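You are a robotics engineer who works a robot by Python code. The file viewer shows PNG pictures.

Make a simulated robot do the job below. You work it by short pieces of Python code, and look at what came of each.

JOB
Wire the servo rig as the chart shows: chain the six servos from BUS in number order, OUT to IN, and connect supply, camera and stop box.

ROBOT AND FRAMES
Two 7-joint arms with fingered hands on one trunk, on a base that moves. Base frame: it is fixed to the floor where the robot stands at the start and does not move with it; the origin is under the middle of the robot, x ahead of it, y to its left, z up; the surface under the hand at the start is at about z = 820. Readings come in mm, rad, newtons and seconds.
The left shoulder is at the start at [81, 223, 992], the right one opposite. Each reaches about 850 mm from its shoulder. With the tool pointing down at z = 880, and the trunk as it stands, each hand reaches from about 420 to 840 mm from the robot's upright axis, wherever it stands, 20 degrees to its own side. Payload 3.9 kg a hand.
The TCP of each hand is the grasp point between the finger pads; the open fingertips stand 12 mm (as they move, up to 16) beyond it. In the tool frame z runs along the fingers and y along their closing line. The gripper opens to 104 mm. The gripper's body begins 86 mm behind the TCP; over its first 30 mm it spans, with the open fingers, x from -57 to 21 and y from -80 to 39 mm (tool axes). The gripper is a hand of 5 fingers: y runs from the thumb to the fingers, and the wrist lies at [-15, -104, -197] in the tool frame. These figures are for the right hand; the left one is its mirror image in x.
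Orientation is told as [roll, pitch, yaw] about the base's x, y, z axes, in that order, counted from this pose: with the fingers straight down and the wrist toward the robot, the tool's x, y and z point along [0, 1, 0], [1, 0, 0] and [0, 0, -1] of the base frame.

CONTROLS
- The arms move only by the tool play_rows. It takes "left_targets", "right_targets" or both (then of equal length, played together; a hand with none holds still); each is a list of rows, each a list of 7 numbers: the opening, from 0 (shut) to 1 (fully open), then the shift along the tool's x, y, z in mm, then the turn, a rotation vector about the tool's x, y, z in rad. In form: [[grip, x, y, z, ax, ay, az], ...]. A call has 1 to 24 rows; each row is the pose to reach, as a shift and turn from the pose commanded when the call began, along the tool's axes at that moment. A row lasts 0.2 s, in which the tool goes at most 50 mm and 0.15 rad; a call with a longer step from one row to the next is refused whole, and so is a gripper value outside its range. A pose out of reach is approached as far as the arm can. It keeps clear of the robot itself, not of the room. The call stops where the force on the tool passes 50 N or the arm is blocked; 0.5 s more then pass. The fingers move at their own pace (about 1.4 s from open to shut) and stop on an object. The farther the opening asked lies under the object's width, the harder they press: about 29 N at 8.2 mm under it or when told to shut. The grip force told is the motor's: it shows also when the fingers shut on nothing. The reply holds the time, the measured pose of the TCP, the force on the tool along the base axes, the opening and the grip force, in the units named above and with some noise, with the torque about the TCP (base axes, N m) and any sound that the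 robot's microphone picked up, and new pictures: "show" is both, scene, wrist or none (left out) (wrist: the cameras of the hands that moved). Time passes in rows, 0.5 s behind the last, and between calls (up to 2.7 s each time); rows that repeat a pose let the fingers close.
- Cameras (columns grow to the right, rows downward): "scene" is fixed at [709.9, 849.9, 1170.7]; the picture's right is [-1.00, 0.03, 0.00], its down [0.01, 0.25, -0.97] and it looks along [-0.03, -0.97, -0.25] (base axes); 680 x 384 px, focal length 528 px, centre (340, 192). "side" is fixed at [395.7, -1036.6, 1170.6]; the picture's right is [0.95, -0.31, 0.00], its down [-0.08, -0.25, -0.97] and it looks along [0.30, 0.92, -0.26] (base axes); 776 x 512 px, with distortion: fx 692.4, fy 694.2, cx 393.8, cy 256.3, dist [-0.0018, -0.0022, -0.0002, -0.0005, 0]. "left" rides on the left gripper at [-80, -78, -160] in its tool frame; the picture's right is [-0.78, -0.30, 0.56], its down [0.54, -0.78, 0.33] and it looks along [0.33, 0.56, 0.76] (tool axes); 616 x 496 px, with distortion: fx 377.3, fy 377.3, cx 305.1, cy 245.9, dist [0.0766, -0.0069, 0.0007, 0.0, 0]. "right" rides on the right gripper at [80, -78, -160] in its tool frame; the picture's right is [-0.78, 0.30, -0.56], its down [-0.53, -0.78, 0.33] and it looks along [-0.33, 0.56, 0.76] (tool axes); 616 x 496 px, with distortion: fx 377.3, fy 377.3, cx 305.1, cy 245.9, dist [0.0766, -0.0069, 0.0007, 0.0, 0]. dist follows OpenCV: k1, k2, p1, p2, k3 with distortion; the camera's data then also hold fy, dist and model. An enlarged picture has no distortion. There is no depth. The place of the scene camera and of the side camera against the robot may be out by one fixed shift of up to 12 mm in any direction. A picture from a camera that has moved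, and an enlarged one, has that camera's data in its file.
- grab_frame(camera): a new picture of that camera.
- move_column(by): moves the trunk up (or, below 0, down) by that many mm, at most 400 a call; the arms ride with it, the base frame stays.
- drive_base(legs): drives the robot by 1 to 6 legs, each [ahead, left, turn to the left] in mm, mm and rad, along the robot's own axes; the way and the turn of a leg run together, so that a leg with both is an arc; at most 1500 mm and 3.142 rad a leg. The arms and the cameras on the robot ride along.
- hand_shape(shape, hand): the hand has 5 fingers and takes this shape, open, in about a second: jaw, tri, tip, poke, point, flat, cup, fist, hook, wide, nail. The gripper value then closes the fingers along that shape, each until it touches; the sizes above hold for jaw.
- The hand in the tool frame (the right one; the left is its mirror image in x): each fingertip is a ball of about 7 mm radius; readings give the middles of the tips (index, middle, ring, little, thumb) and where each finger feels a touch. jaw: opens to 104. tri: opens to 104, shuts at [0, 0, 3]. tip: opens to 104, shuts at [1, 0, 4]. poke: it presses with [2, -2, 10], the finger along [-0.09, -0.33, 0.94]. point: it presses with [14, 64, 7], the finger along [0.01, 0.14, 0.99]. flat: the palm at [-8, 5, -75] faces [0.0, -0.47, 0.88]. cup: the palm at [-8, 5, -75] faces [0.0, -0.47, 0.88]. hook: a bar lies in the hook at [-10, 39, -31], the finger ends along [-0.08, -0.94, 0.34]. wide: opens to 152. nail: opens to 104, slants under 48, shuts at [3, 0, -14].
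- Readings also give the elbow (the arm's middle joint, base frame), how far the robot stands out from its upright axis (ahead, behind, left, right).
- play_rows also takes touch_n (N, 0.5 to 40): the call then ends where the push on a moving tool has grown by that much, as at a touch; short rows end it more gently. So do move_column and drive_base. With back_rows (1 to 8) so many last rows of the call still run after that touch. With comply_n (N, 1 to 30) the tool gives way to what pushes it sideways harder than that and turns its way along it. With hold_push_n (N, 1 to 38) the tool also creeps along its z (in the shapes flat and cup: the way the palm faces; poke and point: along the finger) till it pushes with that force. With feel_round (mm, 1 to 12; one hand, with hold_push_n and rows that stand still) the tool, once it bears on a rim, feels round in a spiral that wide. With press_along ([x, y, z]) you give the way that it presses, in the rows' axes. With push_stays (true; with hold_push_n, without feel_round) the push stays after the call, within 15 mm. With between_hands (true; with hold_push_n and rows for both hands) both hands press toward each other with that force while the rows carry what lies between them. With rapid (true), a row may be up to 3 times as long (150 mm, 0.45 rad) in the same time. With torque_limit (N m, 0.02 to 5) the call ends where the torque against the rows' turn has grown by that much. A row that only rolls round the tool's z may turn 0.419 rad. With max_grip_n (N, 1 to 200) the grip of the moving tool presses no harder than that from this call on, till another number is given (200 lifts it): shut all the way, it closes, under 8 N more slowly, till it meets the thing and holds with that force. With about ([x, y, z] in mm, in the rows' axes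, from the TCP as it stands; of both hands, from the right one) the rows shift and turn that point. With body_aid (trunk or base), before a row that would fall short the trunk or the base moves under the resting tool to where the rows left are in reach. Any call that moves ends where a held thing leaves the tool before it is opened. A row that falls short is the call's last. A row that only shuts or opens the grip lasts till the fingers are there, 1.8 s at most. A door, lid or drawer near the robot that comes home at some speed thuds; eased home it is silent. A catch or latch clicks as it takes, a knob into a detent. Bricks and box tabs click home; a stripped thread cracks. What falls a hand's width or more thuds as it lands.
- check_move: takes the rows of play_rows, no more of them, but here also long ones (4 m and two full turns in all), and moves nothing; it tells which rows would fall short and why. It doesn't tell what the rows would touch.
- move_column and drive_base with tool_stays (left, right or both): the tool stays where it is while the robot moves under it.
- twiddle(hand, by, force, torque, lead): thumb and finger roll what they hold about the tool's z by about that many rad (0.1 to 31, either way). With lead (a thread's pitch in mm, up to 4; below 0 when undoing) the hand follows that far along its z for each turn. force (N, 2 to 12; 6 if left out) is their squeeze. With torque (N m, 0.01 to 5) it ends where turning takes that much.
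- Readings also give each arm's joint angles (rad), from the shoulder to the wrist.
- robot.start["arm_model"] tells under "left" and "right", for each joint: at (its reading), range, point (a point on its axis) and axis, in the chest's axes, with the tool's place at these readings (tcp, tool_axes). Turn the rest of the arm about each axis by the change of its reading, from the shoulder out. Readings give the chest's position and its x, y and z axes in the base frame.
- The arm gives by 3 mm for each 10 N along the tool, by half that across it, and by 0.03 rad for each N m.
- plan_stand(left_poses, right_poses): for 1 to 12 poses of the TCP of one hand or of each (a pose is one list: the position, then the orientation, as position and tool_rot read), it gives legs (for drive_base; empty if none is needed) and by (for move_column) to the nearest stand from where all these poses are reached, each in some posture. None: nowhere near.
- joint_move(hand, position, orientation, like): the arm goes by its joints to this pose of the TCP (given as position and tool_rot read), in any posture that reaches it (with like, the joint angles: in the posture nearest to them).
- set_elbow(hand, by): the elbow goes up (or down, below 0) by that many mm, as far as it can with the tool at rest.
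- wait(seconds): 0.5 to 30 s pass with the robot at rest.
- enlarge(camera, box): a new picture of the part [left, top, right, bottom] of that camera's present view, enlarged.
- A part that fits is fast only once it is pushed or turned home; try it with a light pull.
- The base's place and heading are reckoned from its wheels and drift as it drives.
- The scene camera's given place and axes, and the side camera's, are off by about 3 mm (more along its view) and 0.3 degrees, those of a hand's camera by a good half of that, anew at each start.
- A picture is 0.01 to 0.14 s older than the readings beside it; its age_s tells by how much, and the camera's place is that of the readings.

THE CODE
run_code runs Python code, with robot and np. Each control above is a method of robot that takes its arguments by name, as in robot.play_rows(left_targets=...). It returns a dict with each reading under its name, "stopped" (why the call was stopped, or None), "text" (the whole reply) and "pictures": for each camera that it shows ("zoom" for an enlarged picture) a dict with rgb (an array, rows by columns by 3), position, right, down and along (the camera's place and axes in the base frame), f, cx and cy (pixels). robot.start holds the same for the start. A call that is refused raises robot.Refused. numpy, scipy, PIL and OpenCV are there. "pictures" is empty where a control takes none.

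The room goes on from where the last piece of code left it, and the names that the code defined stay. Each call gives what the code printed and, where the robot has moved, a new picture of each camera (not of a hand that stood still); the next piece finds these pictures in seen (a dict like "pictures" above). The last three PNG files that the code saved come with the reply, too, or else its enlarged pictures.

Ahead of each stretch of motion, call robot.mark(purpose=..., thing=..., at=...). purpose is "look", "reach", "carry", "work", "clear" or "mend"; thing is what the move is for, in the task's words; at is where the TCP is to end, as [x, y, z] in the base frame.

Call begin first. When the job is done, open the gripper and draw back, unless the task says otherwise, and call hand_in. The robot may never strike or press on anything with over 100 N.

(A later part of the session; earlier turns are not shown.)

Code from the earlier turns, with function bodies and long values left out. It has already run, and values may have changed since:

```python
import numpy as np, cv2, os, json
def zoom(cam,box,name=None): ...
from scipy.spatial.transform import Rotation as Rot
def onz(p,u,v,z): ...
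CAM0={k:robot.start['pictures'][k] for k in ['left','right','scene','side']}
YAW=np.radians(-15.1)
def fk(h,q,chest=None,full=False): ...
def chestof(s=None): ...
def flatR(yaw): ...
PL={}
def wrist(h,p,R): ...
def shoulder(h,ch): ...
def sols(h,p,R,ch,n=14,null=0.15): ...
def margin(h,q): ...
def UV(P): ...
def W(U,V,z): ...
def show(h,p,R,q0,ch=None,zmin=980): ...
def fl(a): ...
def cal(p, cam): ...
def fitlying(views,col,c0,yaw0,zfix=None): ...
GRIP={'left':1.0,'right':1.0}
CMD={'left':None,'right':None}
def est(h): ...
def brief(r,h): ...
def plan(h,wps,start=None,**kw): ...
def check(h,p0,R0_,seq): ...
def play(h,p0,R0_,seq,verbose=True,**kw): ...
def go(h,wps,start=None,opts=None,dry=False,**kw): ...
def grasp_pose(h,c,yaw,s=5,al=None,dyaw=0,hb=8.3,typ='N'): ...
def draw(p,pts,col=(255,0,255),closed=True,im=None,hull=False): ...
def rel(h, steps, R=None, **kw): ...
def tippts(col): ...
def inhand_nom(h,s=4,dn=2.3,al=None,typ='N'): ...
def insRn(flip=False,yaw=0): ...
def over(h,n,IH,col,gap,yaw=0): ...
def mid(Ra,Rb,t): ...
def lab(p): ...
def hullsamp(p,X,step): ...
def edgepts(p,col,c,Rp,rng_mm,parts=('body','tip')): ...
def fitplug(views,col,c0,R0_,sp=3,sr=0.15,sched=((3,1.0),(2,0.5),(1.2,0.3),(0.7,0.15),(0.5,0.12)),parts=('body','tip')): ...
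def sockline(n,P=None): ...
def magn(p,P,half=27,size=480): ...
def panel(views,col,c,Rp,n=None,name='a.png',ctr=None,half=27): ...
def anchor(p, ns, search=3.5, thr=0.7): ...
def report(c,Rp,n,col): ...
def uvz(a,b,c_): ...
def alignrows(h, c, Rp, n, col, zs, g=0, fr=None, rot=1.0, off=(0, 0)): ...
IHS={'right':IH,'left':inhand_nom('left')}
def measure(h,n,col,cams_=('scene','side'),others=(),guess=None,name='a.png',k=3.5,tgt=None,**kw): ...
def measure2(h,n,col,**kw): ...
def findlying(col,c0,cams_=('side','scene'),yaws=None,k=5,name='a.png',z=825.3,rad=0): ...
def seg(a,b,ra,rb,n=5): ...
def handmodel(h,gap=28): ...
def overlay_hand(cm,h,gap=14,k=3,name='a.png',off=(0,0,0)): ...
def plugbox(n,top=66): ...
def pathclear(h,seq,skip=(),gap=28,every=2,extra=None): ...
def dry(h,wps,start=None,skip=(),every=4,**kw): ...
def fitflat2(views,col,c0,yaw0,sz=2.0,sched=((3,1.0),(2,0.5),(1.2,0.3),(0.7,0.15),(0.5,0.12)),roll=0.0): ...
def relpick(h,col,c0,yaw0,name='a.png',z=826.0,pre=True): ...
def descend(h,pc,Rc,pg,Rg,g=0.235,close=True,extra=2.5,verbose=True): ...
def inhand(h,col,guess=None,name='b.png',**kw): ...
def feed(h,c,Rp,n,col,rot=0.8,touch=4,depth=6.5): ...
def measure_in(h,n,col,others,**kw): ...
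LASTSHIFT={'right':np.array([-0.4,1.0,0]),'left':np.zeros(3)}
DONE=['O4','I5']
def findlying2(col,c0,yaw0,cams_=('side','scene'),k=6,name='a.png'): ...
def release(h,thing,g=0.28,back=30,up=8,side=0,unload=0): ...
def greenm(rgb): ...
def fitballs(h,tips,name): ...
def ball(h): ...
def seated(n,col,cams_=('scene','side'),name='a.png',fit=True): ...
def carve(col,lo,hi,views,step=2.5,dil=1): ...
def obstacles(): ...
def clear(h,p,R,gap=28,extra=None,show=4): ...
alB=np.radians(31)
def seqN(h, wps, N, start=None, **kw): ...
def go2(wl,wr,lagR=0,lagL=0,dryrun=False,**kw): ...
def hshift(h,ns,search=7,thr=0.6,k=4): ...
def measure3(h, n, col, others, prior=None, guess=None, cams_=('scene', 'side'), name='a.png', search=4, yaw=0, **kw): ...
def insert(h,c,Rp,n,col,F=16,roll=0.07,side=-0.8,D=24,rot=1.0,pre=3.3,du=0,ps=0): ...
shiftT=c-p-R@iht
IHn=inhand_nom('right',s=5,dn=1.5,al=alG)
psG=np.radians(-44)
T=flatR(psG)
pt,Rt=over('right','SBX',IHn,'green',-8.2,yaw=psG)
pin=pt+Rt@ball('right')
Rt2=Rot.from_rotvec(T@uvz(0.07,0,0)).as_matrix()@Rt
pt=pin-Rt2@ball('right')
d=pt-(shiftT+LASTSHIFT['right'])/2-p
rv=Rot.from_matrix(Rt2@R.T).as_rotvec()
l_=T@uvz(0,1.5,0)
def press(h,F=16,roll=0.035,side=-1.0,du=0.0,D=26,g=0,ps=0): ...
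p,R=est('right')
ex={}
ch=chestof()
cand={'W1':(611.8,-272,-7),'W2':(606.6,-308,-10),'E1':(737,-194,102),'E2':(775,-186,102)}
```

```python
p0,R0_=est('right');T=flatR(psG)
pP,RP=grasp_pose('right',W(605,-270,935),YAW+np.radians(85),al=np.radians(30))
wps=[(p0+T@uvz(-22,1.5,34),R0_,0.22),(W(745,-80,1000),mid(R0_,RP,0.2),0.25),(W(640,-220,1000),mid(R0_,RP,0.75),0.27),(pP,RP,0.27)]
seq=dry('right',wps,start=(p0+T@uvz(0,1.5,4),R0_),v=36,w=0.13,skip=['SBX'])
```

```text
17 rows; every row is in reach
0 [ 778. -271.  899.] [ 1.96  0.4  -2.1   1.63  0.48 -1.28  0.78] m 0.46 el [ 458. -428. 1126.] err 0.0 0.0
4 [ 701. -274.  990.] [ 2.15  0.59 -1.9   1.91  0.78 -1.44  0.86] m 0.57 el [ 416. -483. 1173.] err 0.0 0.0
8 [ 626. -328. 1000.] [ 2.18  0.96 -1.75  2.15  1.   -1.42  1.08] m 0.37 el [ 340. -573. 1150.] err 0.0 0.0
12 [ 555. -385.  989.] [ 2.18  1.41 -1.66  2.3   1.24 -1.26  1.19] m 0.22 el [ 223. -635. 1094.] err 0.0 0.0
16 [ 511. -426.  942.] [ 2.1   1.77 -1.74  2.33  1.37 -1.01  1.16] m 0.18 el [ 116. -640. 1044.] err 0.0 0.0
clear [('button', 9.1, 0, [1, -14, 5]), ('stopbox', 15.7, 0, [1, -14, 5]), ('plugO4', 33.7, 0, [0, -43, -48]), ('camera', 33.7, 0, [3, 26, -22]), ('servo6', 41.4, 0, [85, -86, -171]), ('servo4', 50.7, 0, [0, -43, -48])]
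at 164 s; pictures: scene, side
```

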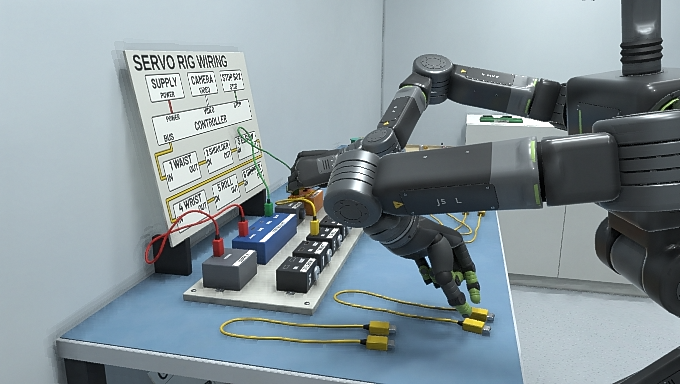

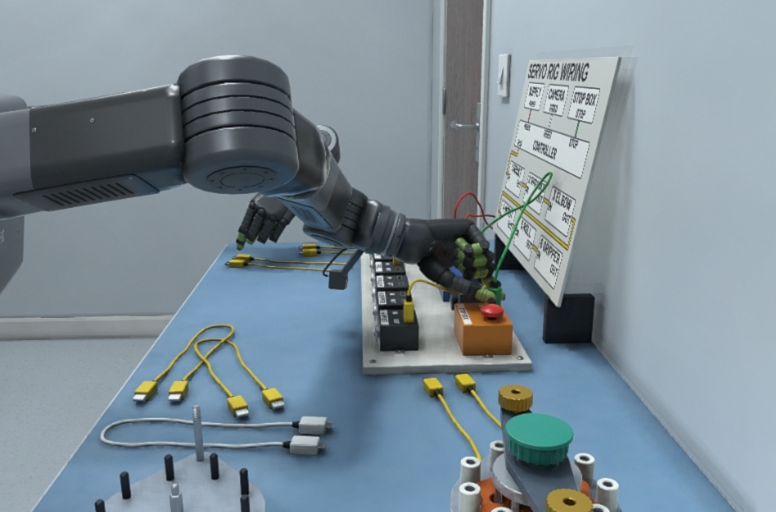

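```python
pP,RP=grasp_pose('right',W(575,-215,950),YAW+np.radians(200),al=np.radians(22))
wps=[(p0+T@uvz(-22,1.5,34),R0_,0.22),(W(745,-80,1000),mid(R0_,RP,0.2),0.25),(W(630,-170,1000),mid(R0_,RP,0.75),0.27),(pP,RP,0.27)]
seq=dry('right',wps,start=(p0+T@uvz(0,1.5,4),R0_),v=36,w=0.13,skip=['SBX'])
```

```text
17 rows; every row is in reach
0 [ 778. -271.  899.] [ 1.96  0.4  -2.1   1.63  0.48 -1.28  0.78] m 0.46 el [ 458. -428. 1126.] err 0.0 0.0
4 [ 699. -273.  992.] [ 2.24  0.66 -1.95  1.88  1.02 -1.15  0.37] m 0.61 el [ 394. -502. 1191.] err 0.0 0.0
8 [ 626. -302. 1000.] [ 2.29  0.91 -1.85  1.84  1.73 -1.11 -0.28] m 0.68 el [ 343. -561. 1175.] err 0.0 0.0
12 [ 557. -332.  992.] [ 2.19  1.01 -1.77  1.67  2.24 -1.4  -0.73] m 0.61 el [ 329. -582. 1145.] err 0.0 0.0
16 [ 507. -357.  957.] [ 2.04  1.03 -1.79  1.58  2.47 -1.62 -0.96] m 0.38 el [ 332. -587. 1116.] err 0.0 0.0
clear [('button', 9.3, 0, [1, -14, 5]), ('stopbox', 16.0, 0, [1, -14, 5]), ('plugO4', 33.8, 0, [0, -43, -48]), ('camera', 33.9, 0, [3, 26, -22]), ('servo6', 41.7, 0, [85, -86, -171]), ('servo4', 50.9, 0, [0, -43, -48])]
at 164 s; pictures: scene, side
```

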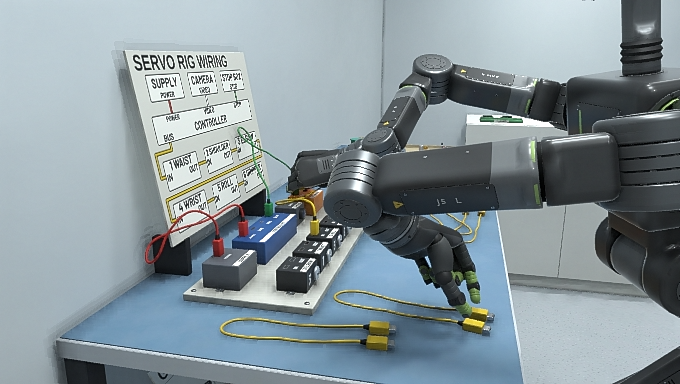

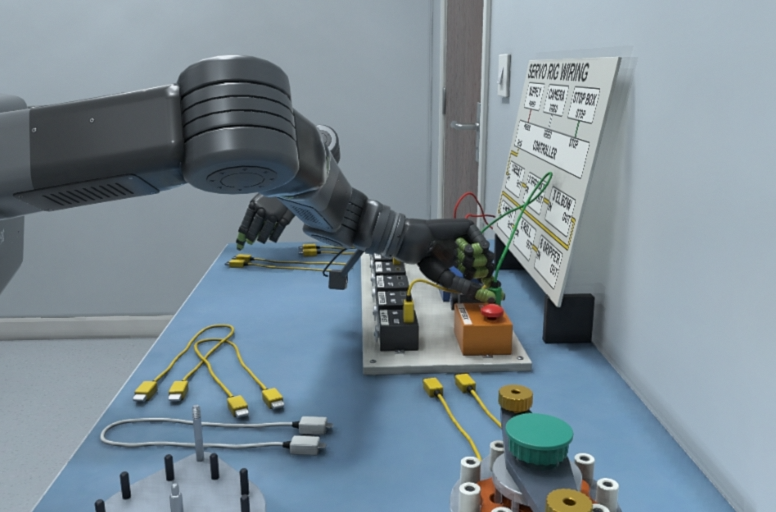

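```python
def letgo(h,thing,wps,g=0.22,s=np.zeros(3),start=None,**kw):
    p0,R0_=start or est(h);robot.mark(purpose='clear',thing=thing,at=fl(wps[-1][0]));GRIP[h]=g
    _,_,seq=plan(h,wps,(p0+s,R0_),**kw)
    return play(h,p0,R0_,[(p0+s*0.7,R0_,g),(p0+s,R0_,g)]+seq)
r=letgo('right','green plug in STOP BOX STOP',wps,g=0.21,s=T@uvz(0,1.5,4),start=(p0,R0_),v=36,w=0.13)
seated('SBX','green')
c,yw,(pc,Rc)=relpick('left','yellow',PL['B2'][:3]+uvz(-3,-2,2.5),PL['B2'][3],z=827,name='b.png',pre=False)
```

```text
t 168.7 pos [508.2, -358.7, 956.5] rot [0.389, -0.003, 1.657] F [0.2, 0.5, -0.4] T [0.0, 0.02, -0.02] w 27.6 gf 0.2
  q [1.974, 1.038, -1.726, 1.569, 2.442, -1.642, -0.949] elbow [333.1, -589.6, 1111.6] tips [0.2, 19.4, 3.8] [-0.1, -20.7, 3.6]
  > right joints allow a turn about the tool's z of: [3.84, -1.047]
SBX gap under body -0.19 offset [2.72 4.55] (0.07, [34, 71])
plug [517.91 231.6  824.76] [439.7 358.5 824.8] yaw 149.2 (0.08, [130])
at 169 s; pictures: scene, right, side, a.png, b.png
```

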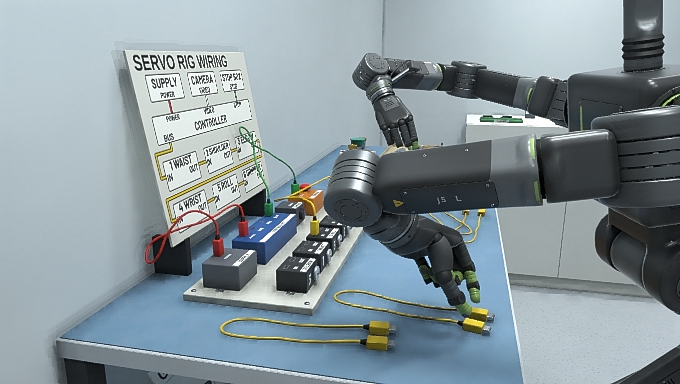

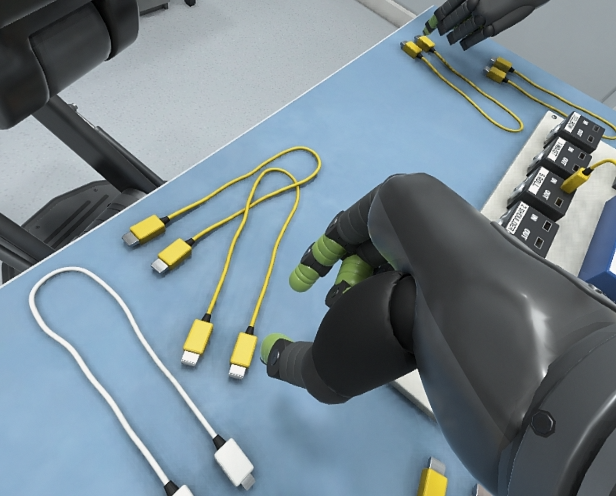

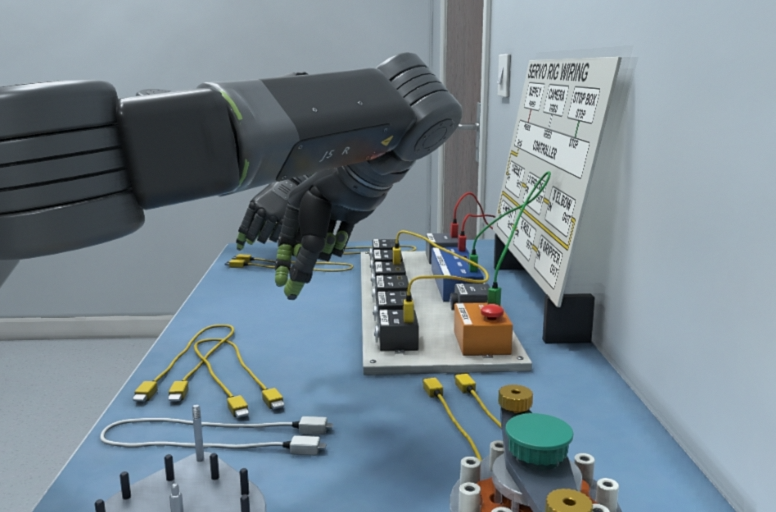

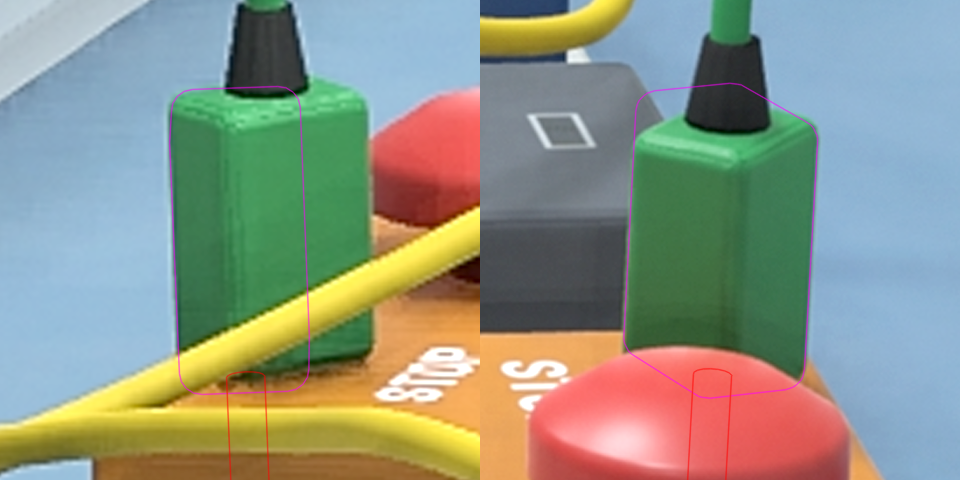

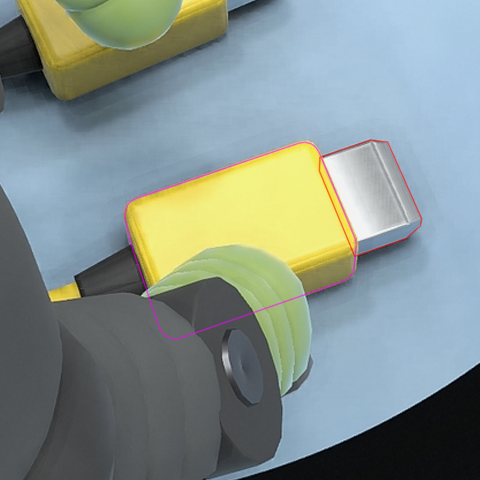

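```python
cB=c+uvz(0,0.5,1.2)
pg2,Rg2=grasp_pose('left',cB,yw,s=4,al=alB);print(pg2-pc)
robot.mark(purpose='reach',thing='yellow cable for BUS to 1 WAIST IN',at=fl(pg2))
r=descend('left',pc,Rc,pg2,Rg2,g=0.23)
IHS['left']=inhand('left','yellow',guess=inhand_nom('left',al=alB))
```

```text
[ -0.66   3.35 -26.74]
t 173.8 pos [526.3, 227.0, 833.4] rot [-0.543, 0.002, -2.111] F [-0.5, 0.1, 0.3] T [0.04, -0.01, 0.02] w 14.2 gf 12.9
  q [1.721, 0.805, -1.829, 1.204, 2.264, -1.901, -1.508] elbow [397.0, 349.3, 1064.4] tips [-1.0, 12.0, 2.7] [0.4, -14.4, 1.8]
  > left_touch: [[-0.3, 6.7, 1.9], -, -, -, [-0.2, -9.1, 1.8]]
  > left joints allow a turn about the tool's z of: [0.698, -4.363]
  > a touch in row 10; it went on from row 12
in hand [-2.99 -0.3  11.5 ] rot vs 40deg grasp [ 9.04 -9.97 -3.57] (0.04, [112])
at 174 s; pictures: scene, left, side, b.png
```

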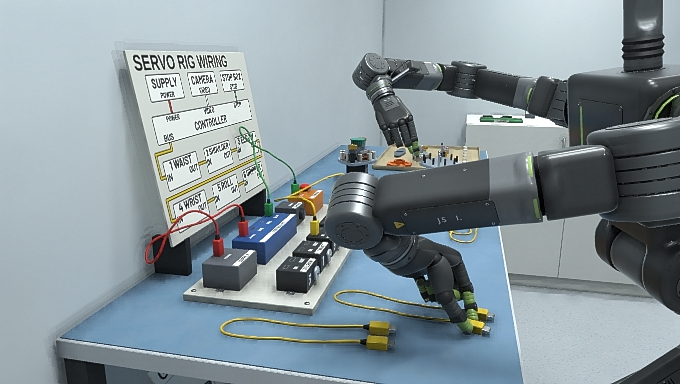

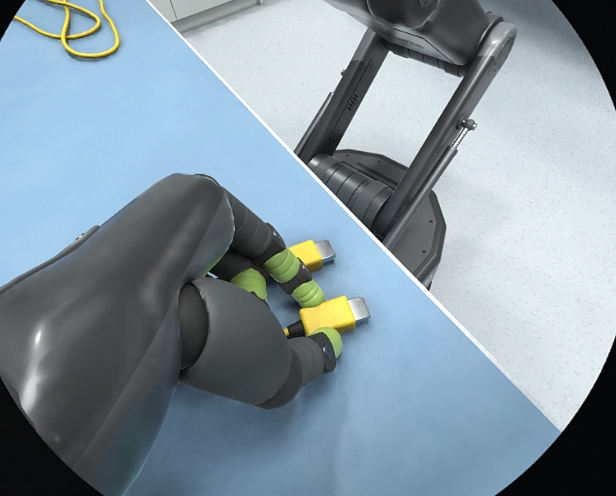

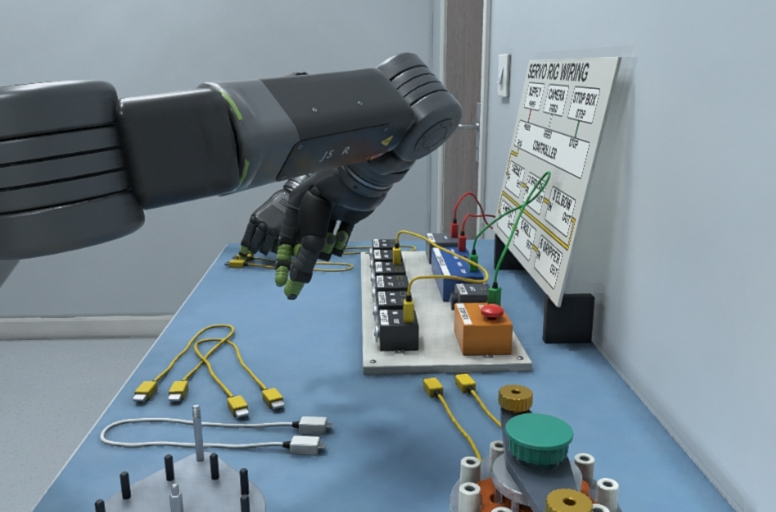

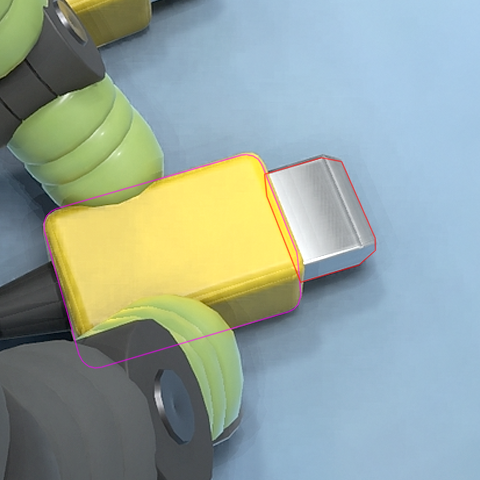

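```python
IHn=inhand_nom('left',s=4,al=alB)
pi_,Ri=over('left','BUS',IHn,'yellow',10);pi_=pi_+np.array([-2.6,-4,2])
p0,R0_=est('left')
wps=[(p0+uvz(25,-5,60),mid(R0_,Ri,0.2),0),(W(660,260,975),mid(R0_,Ri,0.75),0),(pi_+uvz(-25,6,45),Ri,0),(pi_,Ri,0)]
seq=dry('left',wps,v=33,w=0.12)
ex={}
for n in DONE: ex.update(plugbox(n))
p,R=over('left','BUS',IHn,'yellow',-9);print(clear('left',p,R,16,ex),clear('left',p,R,23,ex))
```

```text
19 rows; every row is in reach
0 [528. 227. 840.] [ 1.74  0.82 -1.82  1.22  2.26 -1.89 -1.5 ] m 0.12 el [ 394.  356. 1067.] err 0.0 0.0
4 [572. 195. 906.] [ 1.87  0.93 -1.68  1.39  2.26 -1.67 -1.51] m 0.33 el [ 365.  381. 1097.] err 0.0 0.0
8 [654. 124. 948.] [ 1.87  0.9  -1.57  1.45  2.2  -1.3  -1.56] m 0.66 el [ 373.  373. 1102.] err 0.0 0.0
12 [742.  42. 968.] [ 1.79  0.77 -1.51  1.44  2.08 -0.87 -1.64] m 0.78 el [ 403.  345. 1087.] err 0.0 0.0
16 [826. -38. 938.] [ 1.62  0.53 -1.45  1.2   2.03 -0.56 -1.85] m 0.84 el [ 448.  277. 1042.] err 0.0 0.0
18 [839. -46. 911.] [ 1.56  0.46 -1.42  1.1   2.05 -0.56 -1.94] m 0.81 el [ 454.  259. 1024.] err 0.0 0.0
clear [('plugPOW', 11.5, 18, [0, -20, -6]), ('table', 27.1, 0, [28, 24, -32]), ('ctrl', 29.0, 18, [-1, -14, 5]), ('plugI5', 39.6, 18, [-8, 22, -85]), ('plugSTP', 40.3, 18, [-2, 23, -15]), ('servo1', 53.3, 18, [-85, -86, -171])]
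[('plugPOW', 3.2, [0, -23, -11]), ('ctrl', 8.0, [-1, -15, 5]), ('plugI5', 21.9, [-8, 22, -85]), ('plugSTP', 36.1, [11, 32, -28])] [('plugPOW', 0.1, [0, -24, -6]), ('ctrl', 8.0, [-1, -18, 5]), ('plugI5', 21.9, [-8, 22, -85]), ('plugSTP', 36.1, [11, 32, -28])]
at 174 s; pictures: scene, side
```

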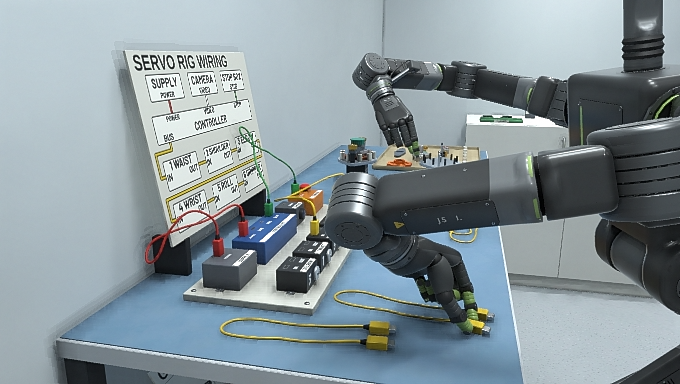

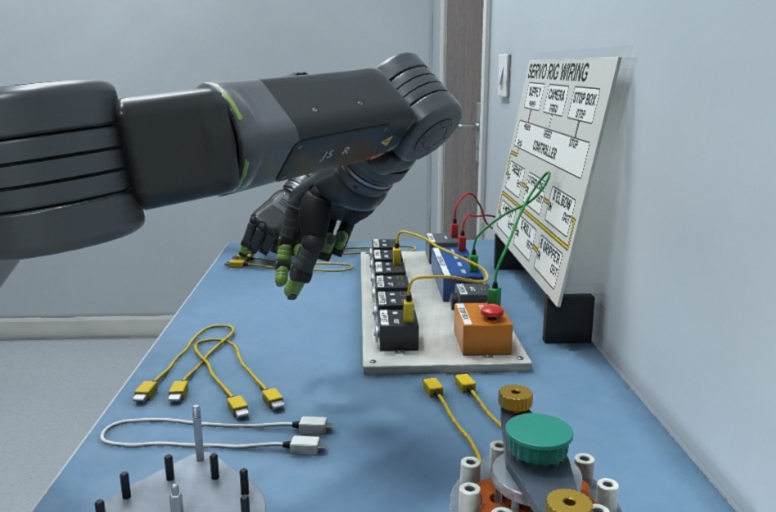

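```python
wps=[(p0+uvz(25,-5,55),mid(R0_,Ri,0.2),0),(W(660,262,950),mid(R0_,Ri,0.78),0),(pi_+uvz(-30,5,24),Ri,0),(pi_,Ri,0)]
robot.mark(purpose='carry',thing='yellow plug to CONTROLLER BUS',at=fl(pi_))
r=go('left',wps,v=33,w=0.12)
IHS['left']=inhand('left','yellow')
c,Rp,ih,va=measure3('left','BUS','yellow',['VID'],prior=[2.3,3,-2])
```

```text
t 177.8 pos [840.0, -45.2, 909.9] rot [1.031, -0.004, -1.832] F [0.6, -0.7, 1.1] T [0.0, -0.01, 0.02] w 12.4 gf 13.5
  q [1.557, 0.475, -1.405, 1.117, 2.047, -0.559, -1.937] elbow [452.6, 258.1, 1025.4] tips [-2.5, 12.4, 4.5] [-1.0, -13.2, 1.8]
  > left_touch: [[-2.3, 8.2, 3.9], -, -, -, [-0.9, -8.2, 3.4]]
  > left joints allow a turn about the tool's z of: [3.491, -5.061]
in hand [-4.81 -0.41 10.98] rot vs 40deg grasp [  5.19 -12.07   0.81] (0.02, [116])
anchor ([-0.2, -0.7, 0.9], {'BUS': 0.86}) shift [ 2.05  2.3  -1.07] fit (0.08, [116, 77, 100]) moved [ 1.53 -1.2  -0.33]
tip - socket (u,v,z) [-1.08  0.99  7.91] tilt about (u,v,z) deg [3.45 3.21 2.28]
in hand [-4.18  0.35 12.69] [  3.99 -12.26   1.82]
at 178 s; pictures: scene, left, side, b.png, a.png
```

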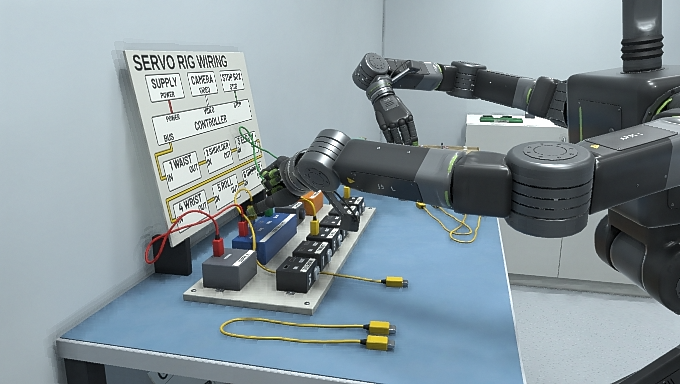

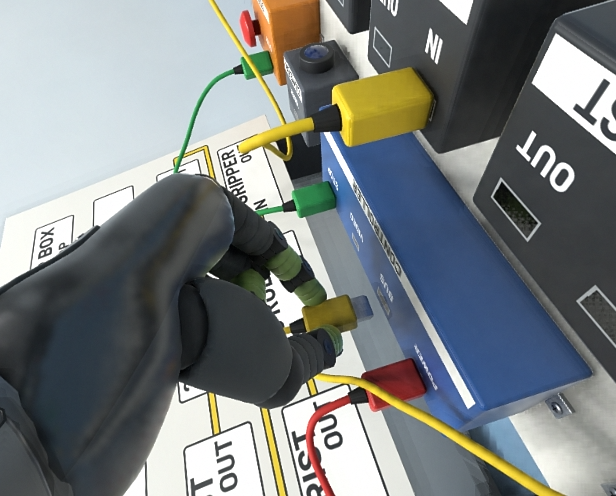

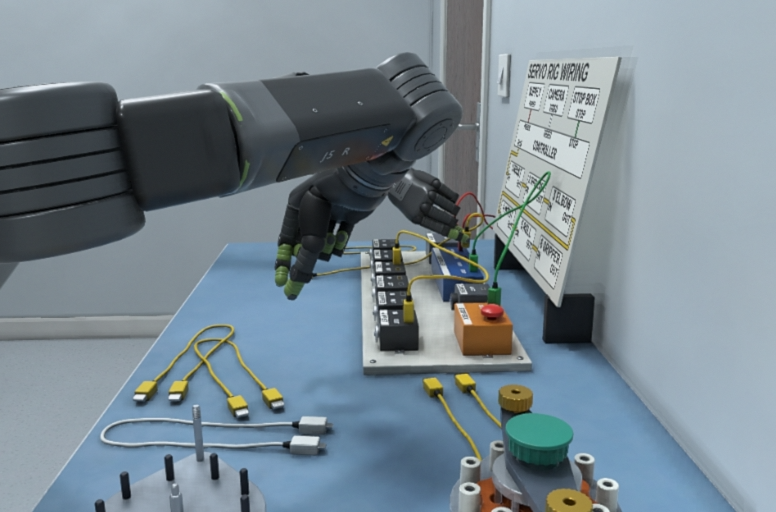

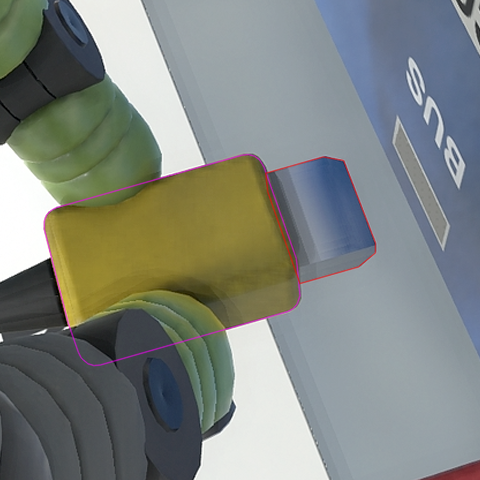

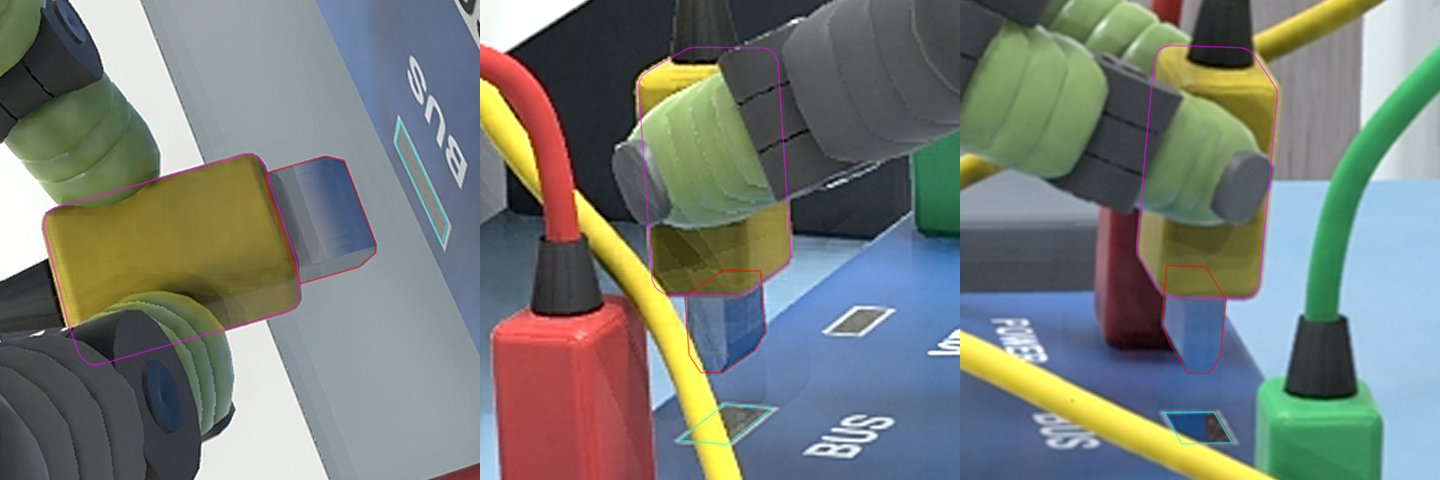

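```python
IHS['left']=ih
r=rel('left',alignrows('left',c,Rp,'BUS','yellow',[7,4.5,2.2],fr=[0.5,0.9]))
c,Rp,ih,va=measure3('left','BUS','yellow',['VID'])
```

```text
t 179.1 pos [839.1, -43.0, 902.6] rot [1.083, -0.059, -1.873] F [-0.2, -0.3, 0.1] T [-0.01, 0.03, -0.04] w 14.1 gf 13.5
  q [1.463, 0.476, -1.285, 1.093, 2.122, -0.583, -2.112] elbow [443.9, 262.4, 997.2] tips [-1.3, 12.9, 3.6] [-1.0, -13.2, 1.8]
  > left_touch: [[-0.7, 8.0, 3.3], -, -, -, [-0.9, -8.2, 2.3]]
  > left joints allow a turn about the tool's z of: [3.665, -2.967]
anchor ('other picture', ([0.7, 0.5, 0.4], {'VID': 0.69})) shift [ 2.75  2.8  -0.67] fit (0.08, [103, 74, 103]) moved [-0.39  0.35  0.62]
tip - socket (u,v,z) [1.01 1.28 1.89] tilt about (u,v,z) deg [ 0.17 -0.29 -3.66]
in hand [-3.85  0.16 11.98] [  0.84 -11.69   3.75]
at 179 s; pictures: scene, left, side, a.png
```

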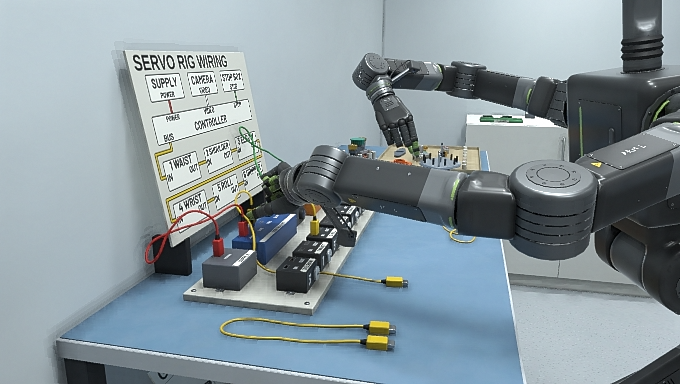

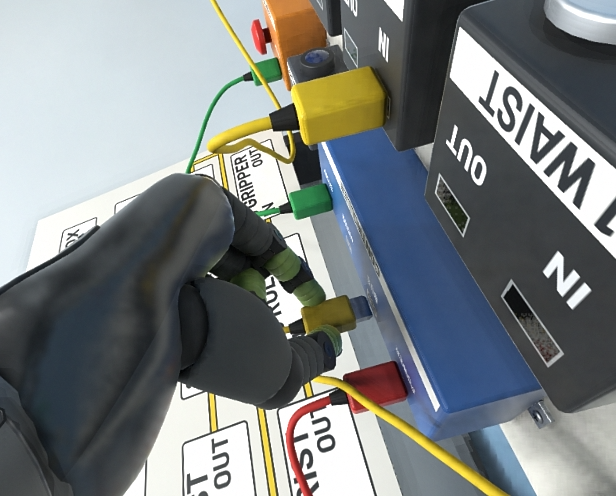

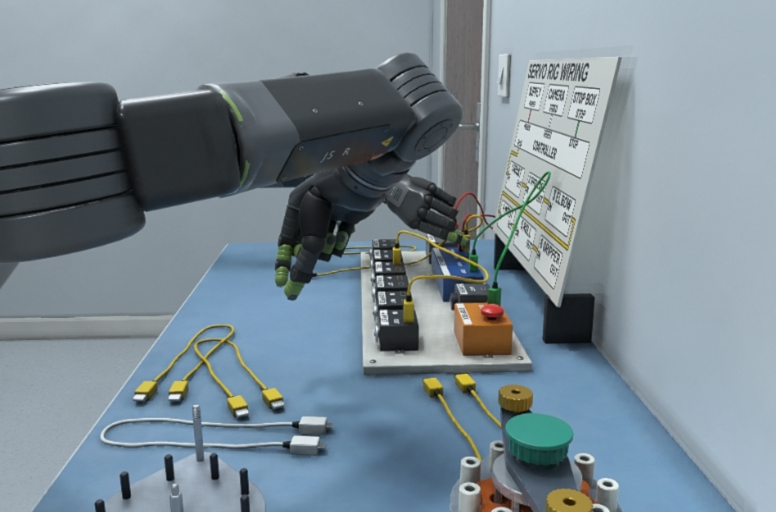

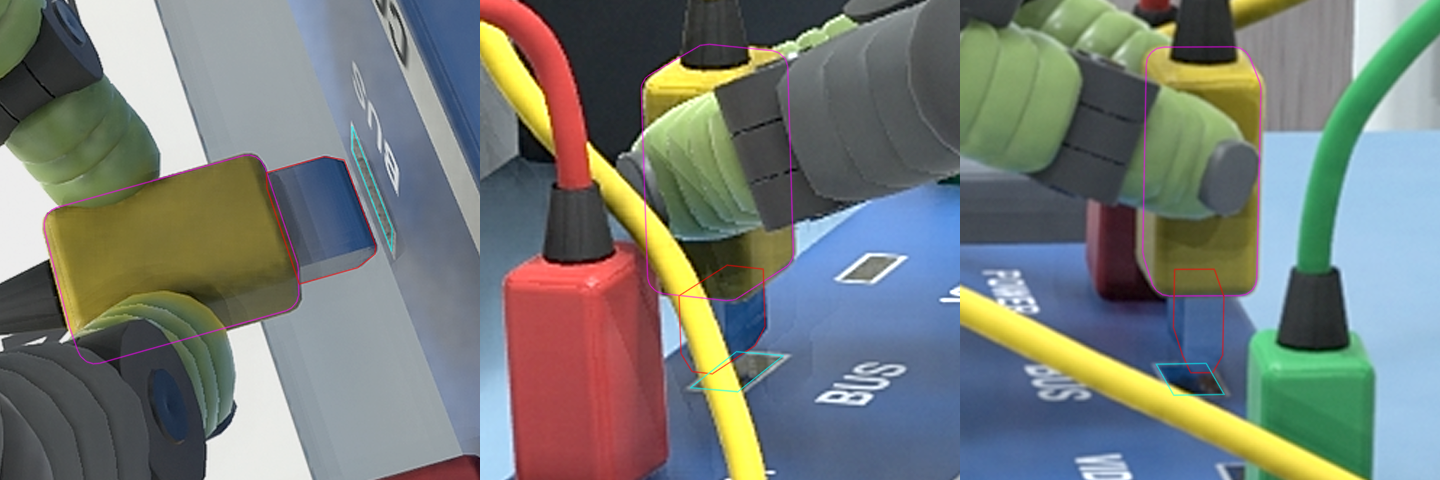

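```python
IHS['left']=ih
r=insert('left',c,Rp,'BUS','yellow',F=14,roll=0.05,rot=0.7)
c,Rp=measure_in('left','BUS','yellow',[])
```

```text
STOPPED: stopped in row 17 (left hand): the force on the tool changed by as much as was asked; the commanded pose now lies on the row's line, as far along as the tool got
t 183.0 pos [838.8, -42.9, 890.6] rot [1.09, -0.119, -1.828] F [-0.8, -0.6, 4.2] T [0.03, -0.01, -0.02] w 11.7 gf 29.1
  q [1.4, 0.48, -1.241, 1.112, 2.11, -0.524, -2.098] elbow [442.2, 262.5, 981.4] tips [-0.5, 11.8, 3.2] [-0.5, -11.5, 1.5]
  > left_touch: [[-0.7, 7.6, 3.1], -, -, -, [-0.4, -8.2, 2.0]]
  > left joints allow a turn about the tool's z of: [3.84, -2.618]
  > heard: snap
  > stopped in row 17 (left hand): the force on the tool changed by as much as was asked; the commanded pose now lies on the row's line, as far along as the tool got
anchor None fit (0.09, [30, 29, 35])
tip - socket (u,v,z) [ 0.61 -5.31 -9.47] tilt about (u,v,z) deg [-8.51  0.07 -9.97]
at 183 s; pictures: scene, left, side, a.png
```

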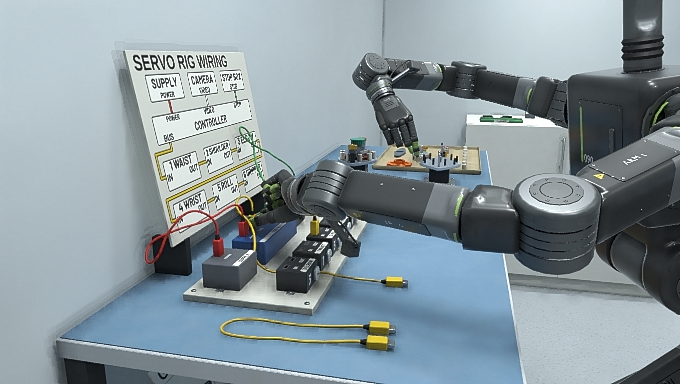

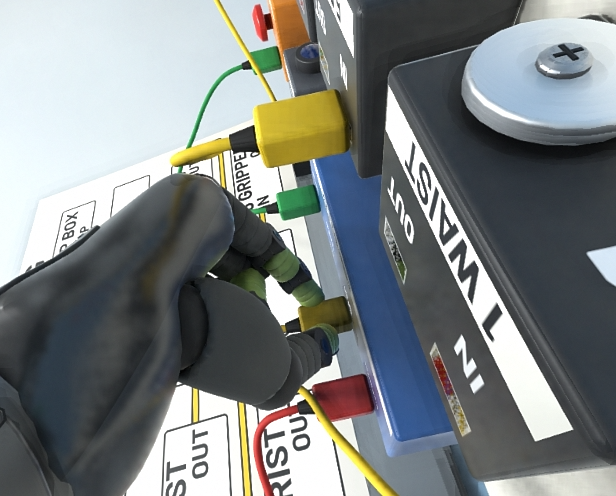

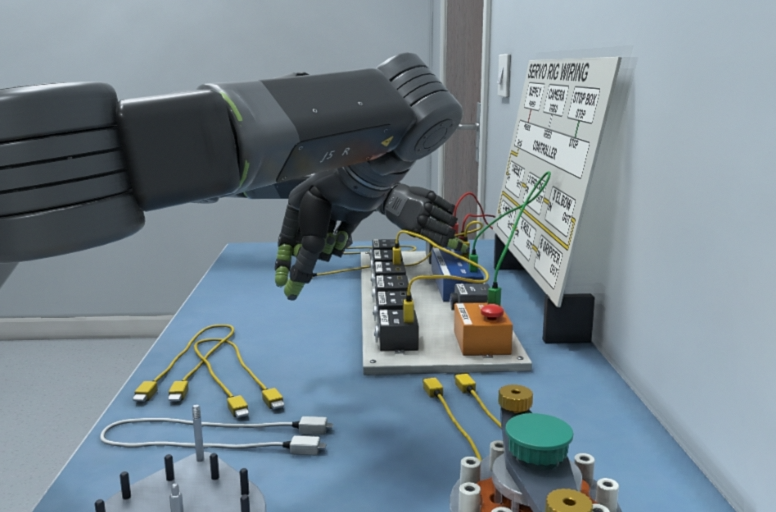

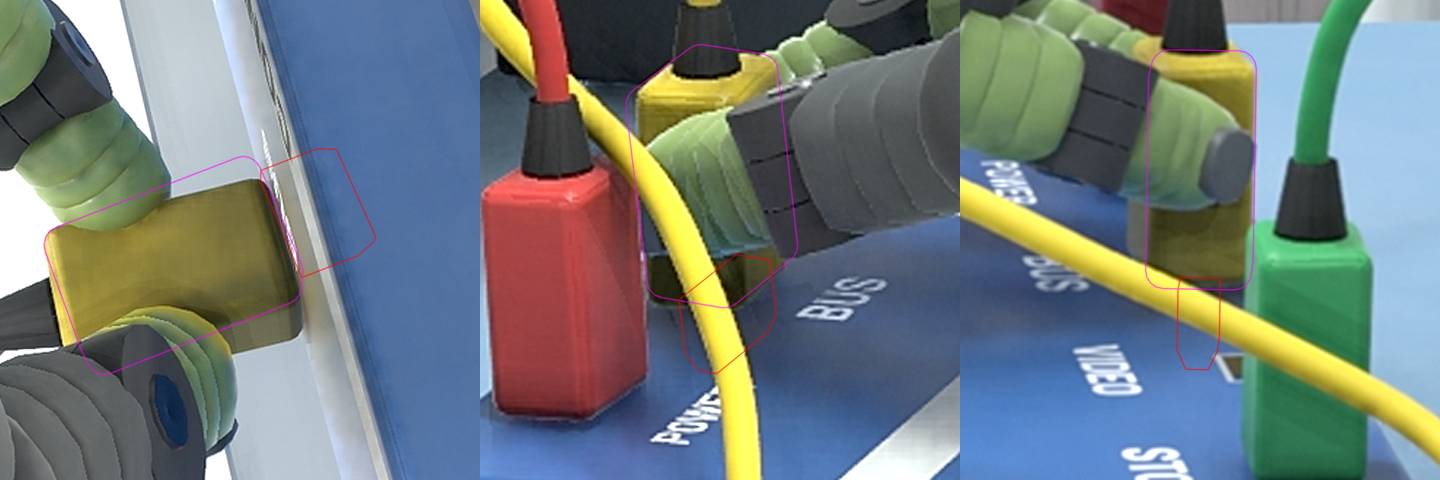

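```python
DONE.append('BUS')
ex={}
for n in DONE: ex.update(plugbox(n))
scc=cal(CAM0['scene'],'scene');sdc=cal(CAM0['side'],'side')
c0=onz(scc,394,282,824);print(UV(c0))
a=zoom('scene',[220,190,420,303],'b.png')
PL['B1']=findlying2('yellow',c0,YAW+np.radians(182),cams_=('scene',))
c=PL['B1']
for h in('left','right'):
  for al in(26,30,34):
    pg,Rg=grasp_pose(h,c[:3],c[3],s=4,al=np.radians(al));print(h,al,np.linalg.norm(wrist(h,pg,Rg)-shoulder(h,chestof())).round(),[x[:2] for x in clear(h,pg,Rg,26,ex,3)])
pg,Rg=grasp_pose('left',c[:3],c[3],s=4,al=np.radians(28));show('left',pg,Rg,[1.8,0.6,-1.9,1.1,2.4,-1.8,-1.4])
```

```text
[565.7 245.1 824. ]
plug [609.42  87.79 823.07] UV [565.5 243.5 823.1] yaw 171.6 rel rig 186.7 (0.03, [164])
left 26 581.0 [('table', 19.8), ('servo1', 20.5), ('plate', 21.3)]
left 30 593.0 [('servo1', 13.6), ('table', 16.8), ('plate', 17.6)]
left 34 606.0 [('servo1', 7.1), ('table', 13.0), ('plate', 14.5)]
right 26 620.0 [('table', 19.8), ('plate', 23.9), ('servo3', 24.4)]
right 30 631.0 [('table', 16.8), ('servo3', 17.8), ('servo1', 19.1)]
right 34 641.0 [('servo3', 11.5), ('servo1', 11.8), ('table', 13.0)]
   [ 1.88  0.4  -2.31  0.88  2.86 -1.56 -1.4 ] 0.0 [ 461.  243. 1102.]
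   [ 1.86  0.41 -2.28  0.88  2.83 -1.56 -1.39] 0.03 [ 460.  245. 1100.]
   [ 1.8   0.46 -2.07  0.88  2.67 -1.59 -1.31] 0.2 [ 457.  256. 1081.]
   [ 1.72  0.49 -1.87  0.88  2.5  -1.64 -1.24] 0.36 [ 454.  264. 1061.]
   [ 1.63  0.5  -1.66  0.88  2.34 -1.69 -1.18] 0.32 [ 451.  267. 1041.]
   [ 1.55  0.5  -1.45  0.88  2.18 -1.75 -1.13] 0.25 [ 449.  267. 1020.]
   [ 1.46  0.48 -1.24  0.88  2.03 -1.82 -1.08] 0.18 [447. 263. 999.]
at 183 s; pictures: a.png
```

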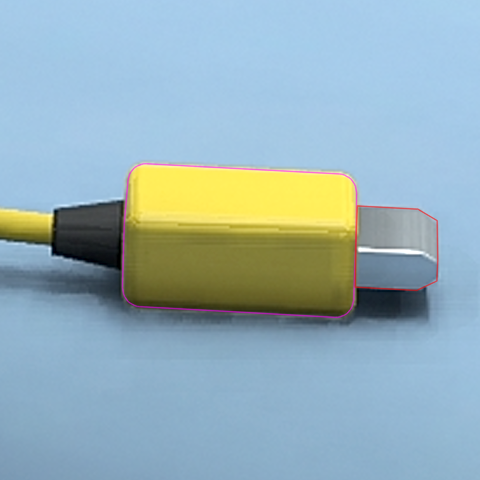

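```python
alB=np.radians(28)
pg,Rg=grasp_pose('left',W(565.6,244.3,823.8)+uvz(-3.5,-1.5,2.3),PL['B1'][3],s=4,al=alB,dyaw=-0.05)
p0,R0_=est('left');s_=uvz(0,-1,4)
wps=[(p0+uvz(-28,0,36),mid(R0_,Rg,0.03),0.22),(W(690,228,985),mid(R0_,Rg,0.45),0.25),(pg+uvz(8,0,85),mid(R0_,Rg,0.93),0.27),(pg+[0,0,25],Rg,0.26)]
seq=dry('left',wps,start=(p0+s_,R0_),v=36,w=0.13,skip=['BUS'])
```

```text
16 rows; every row is in reach
0 [831. -42. 902.] [ 1.43  0.51 -1.27  1.16  2.09 -0.52 -2.03] m 0.77 el [441. 270. 989.] err 0.0 0.0
4 [764.   6. 959.] [ 1.74  0.65 -1.46  1.28  2.11 -0.86 -1.55] m 0.75 el [ 428.  310. 1074.] err 0.0 0.0
8 [698.  52. 966.] [ 1.86  0.61 -1.54  1.12  2.26 -1.35 -1.33] m 0.61 el [ 432.  300. 1108.] err 0.0 0.0
12 [629.  81. 922.] [ 1.81  0.56 -1.64  1.    2.37 -1.68 -1.16] m 0.32 el [ 443.  283. 1093.] err 0.0 0.0
15 [613.  87. 858.] [ 1.7   0.5  -1.69  0.9   2.38 -1.74 -1.18] m 0.27 el [ 453.  267. 1058.] err 0.0 0.0
clear [('plugPOW', 12.3, 0, [-1, -17, 0]), ('ctrl', 18.9, 0, [-1, -14, 5]), ('plugI5', 26.4, 0, [-8, 22, -85]), ('servo1', 37.5, 15, [44, 14, -52]), ('servo3', 42.3, 0, [-85, -86, -171]), ('plate', 42.9, 15, [44, 14, -42])]
at 183 s; pictures: scene, side
```

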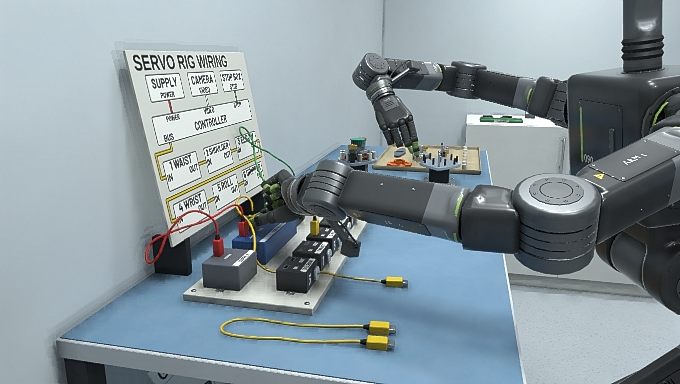

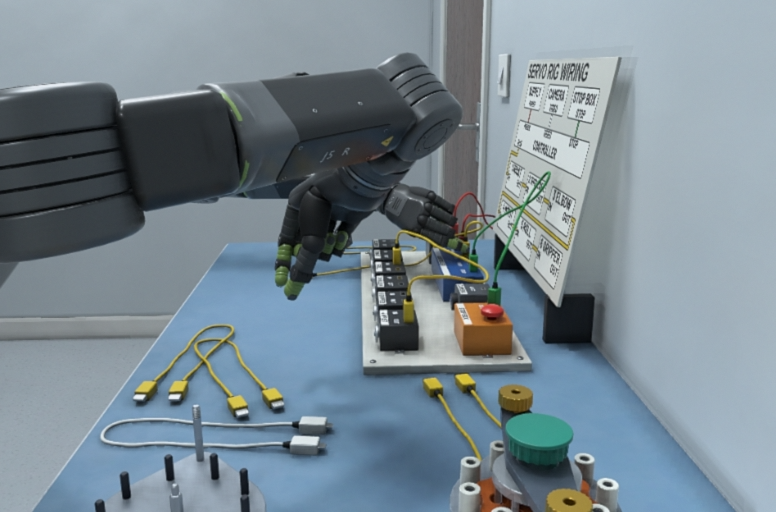

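```python
r=letgo('left','yellow plug in CONTROLLER BUS',wps[:1],g=0.21,s=s_,start=(p0,R0_),v=30,w=0.13)
robot.mark(purpose='reach',thing='second plug of the BUS cable',at=fl(wps[-1][0]))
r=go('left',wps[1:],start=CMD['left'],v=36,w=0.13)
seated('BUS','yellow',name='c.png')
c,yw,(pc,Rc)=relpick('left','yellow',W(562,243,826),PL['B1'][3],z=826)
```

```text
t 184.7 pos [811.8, -37.0, 923.5] rot [1.033, -0.112, -1.821] F [0.1, -0.1, 0.0] T [-0.03, 0.01, -0.02] w 23.4 gf 0.1
  q [1.508, 0.583, -1.342, 1.292, 2.023, -0.51, -1.836] elbow [434.3, 292.5, 1013.6] tips [0.3, 17.5, 4.6] [0.8, -19.6, 2.5]
  > left joints allow a turn about the tool's z of: [3.665, -4.538]
t 188.2 pos [613.3, 85.8, 858.0] rot [-0.493, 0.009, -1.768] F [-0.4, 0.2, 0.0] T [-0.02, -0.01, 0.01] w 28.2 gf 0.0
  q [1.682, 0.499, -1.658, 0.908, 2.349, -1.744, -1.161] elbow [451.0, 267.8, 1056.2] tips [-0.2, 19.5, 3.8] [0.3, -21.5, 3.3]
  > left joints allow a turn about the tool's z of: [0.349, -3.491]
BUS gap under body -0.06 offset [-0.1  -0.13] (0.04, [94, 92])
plug [603.76  88.42 824.38] [559.9 242.7 824.4] yaw 171.9 (0.07, [135])
at 188 s; pictures: scene, left, side, c.png, a.png
```

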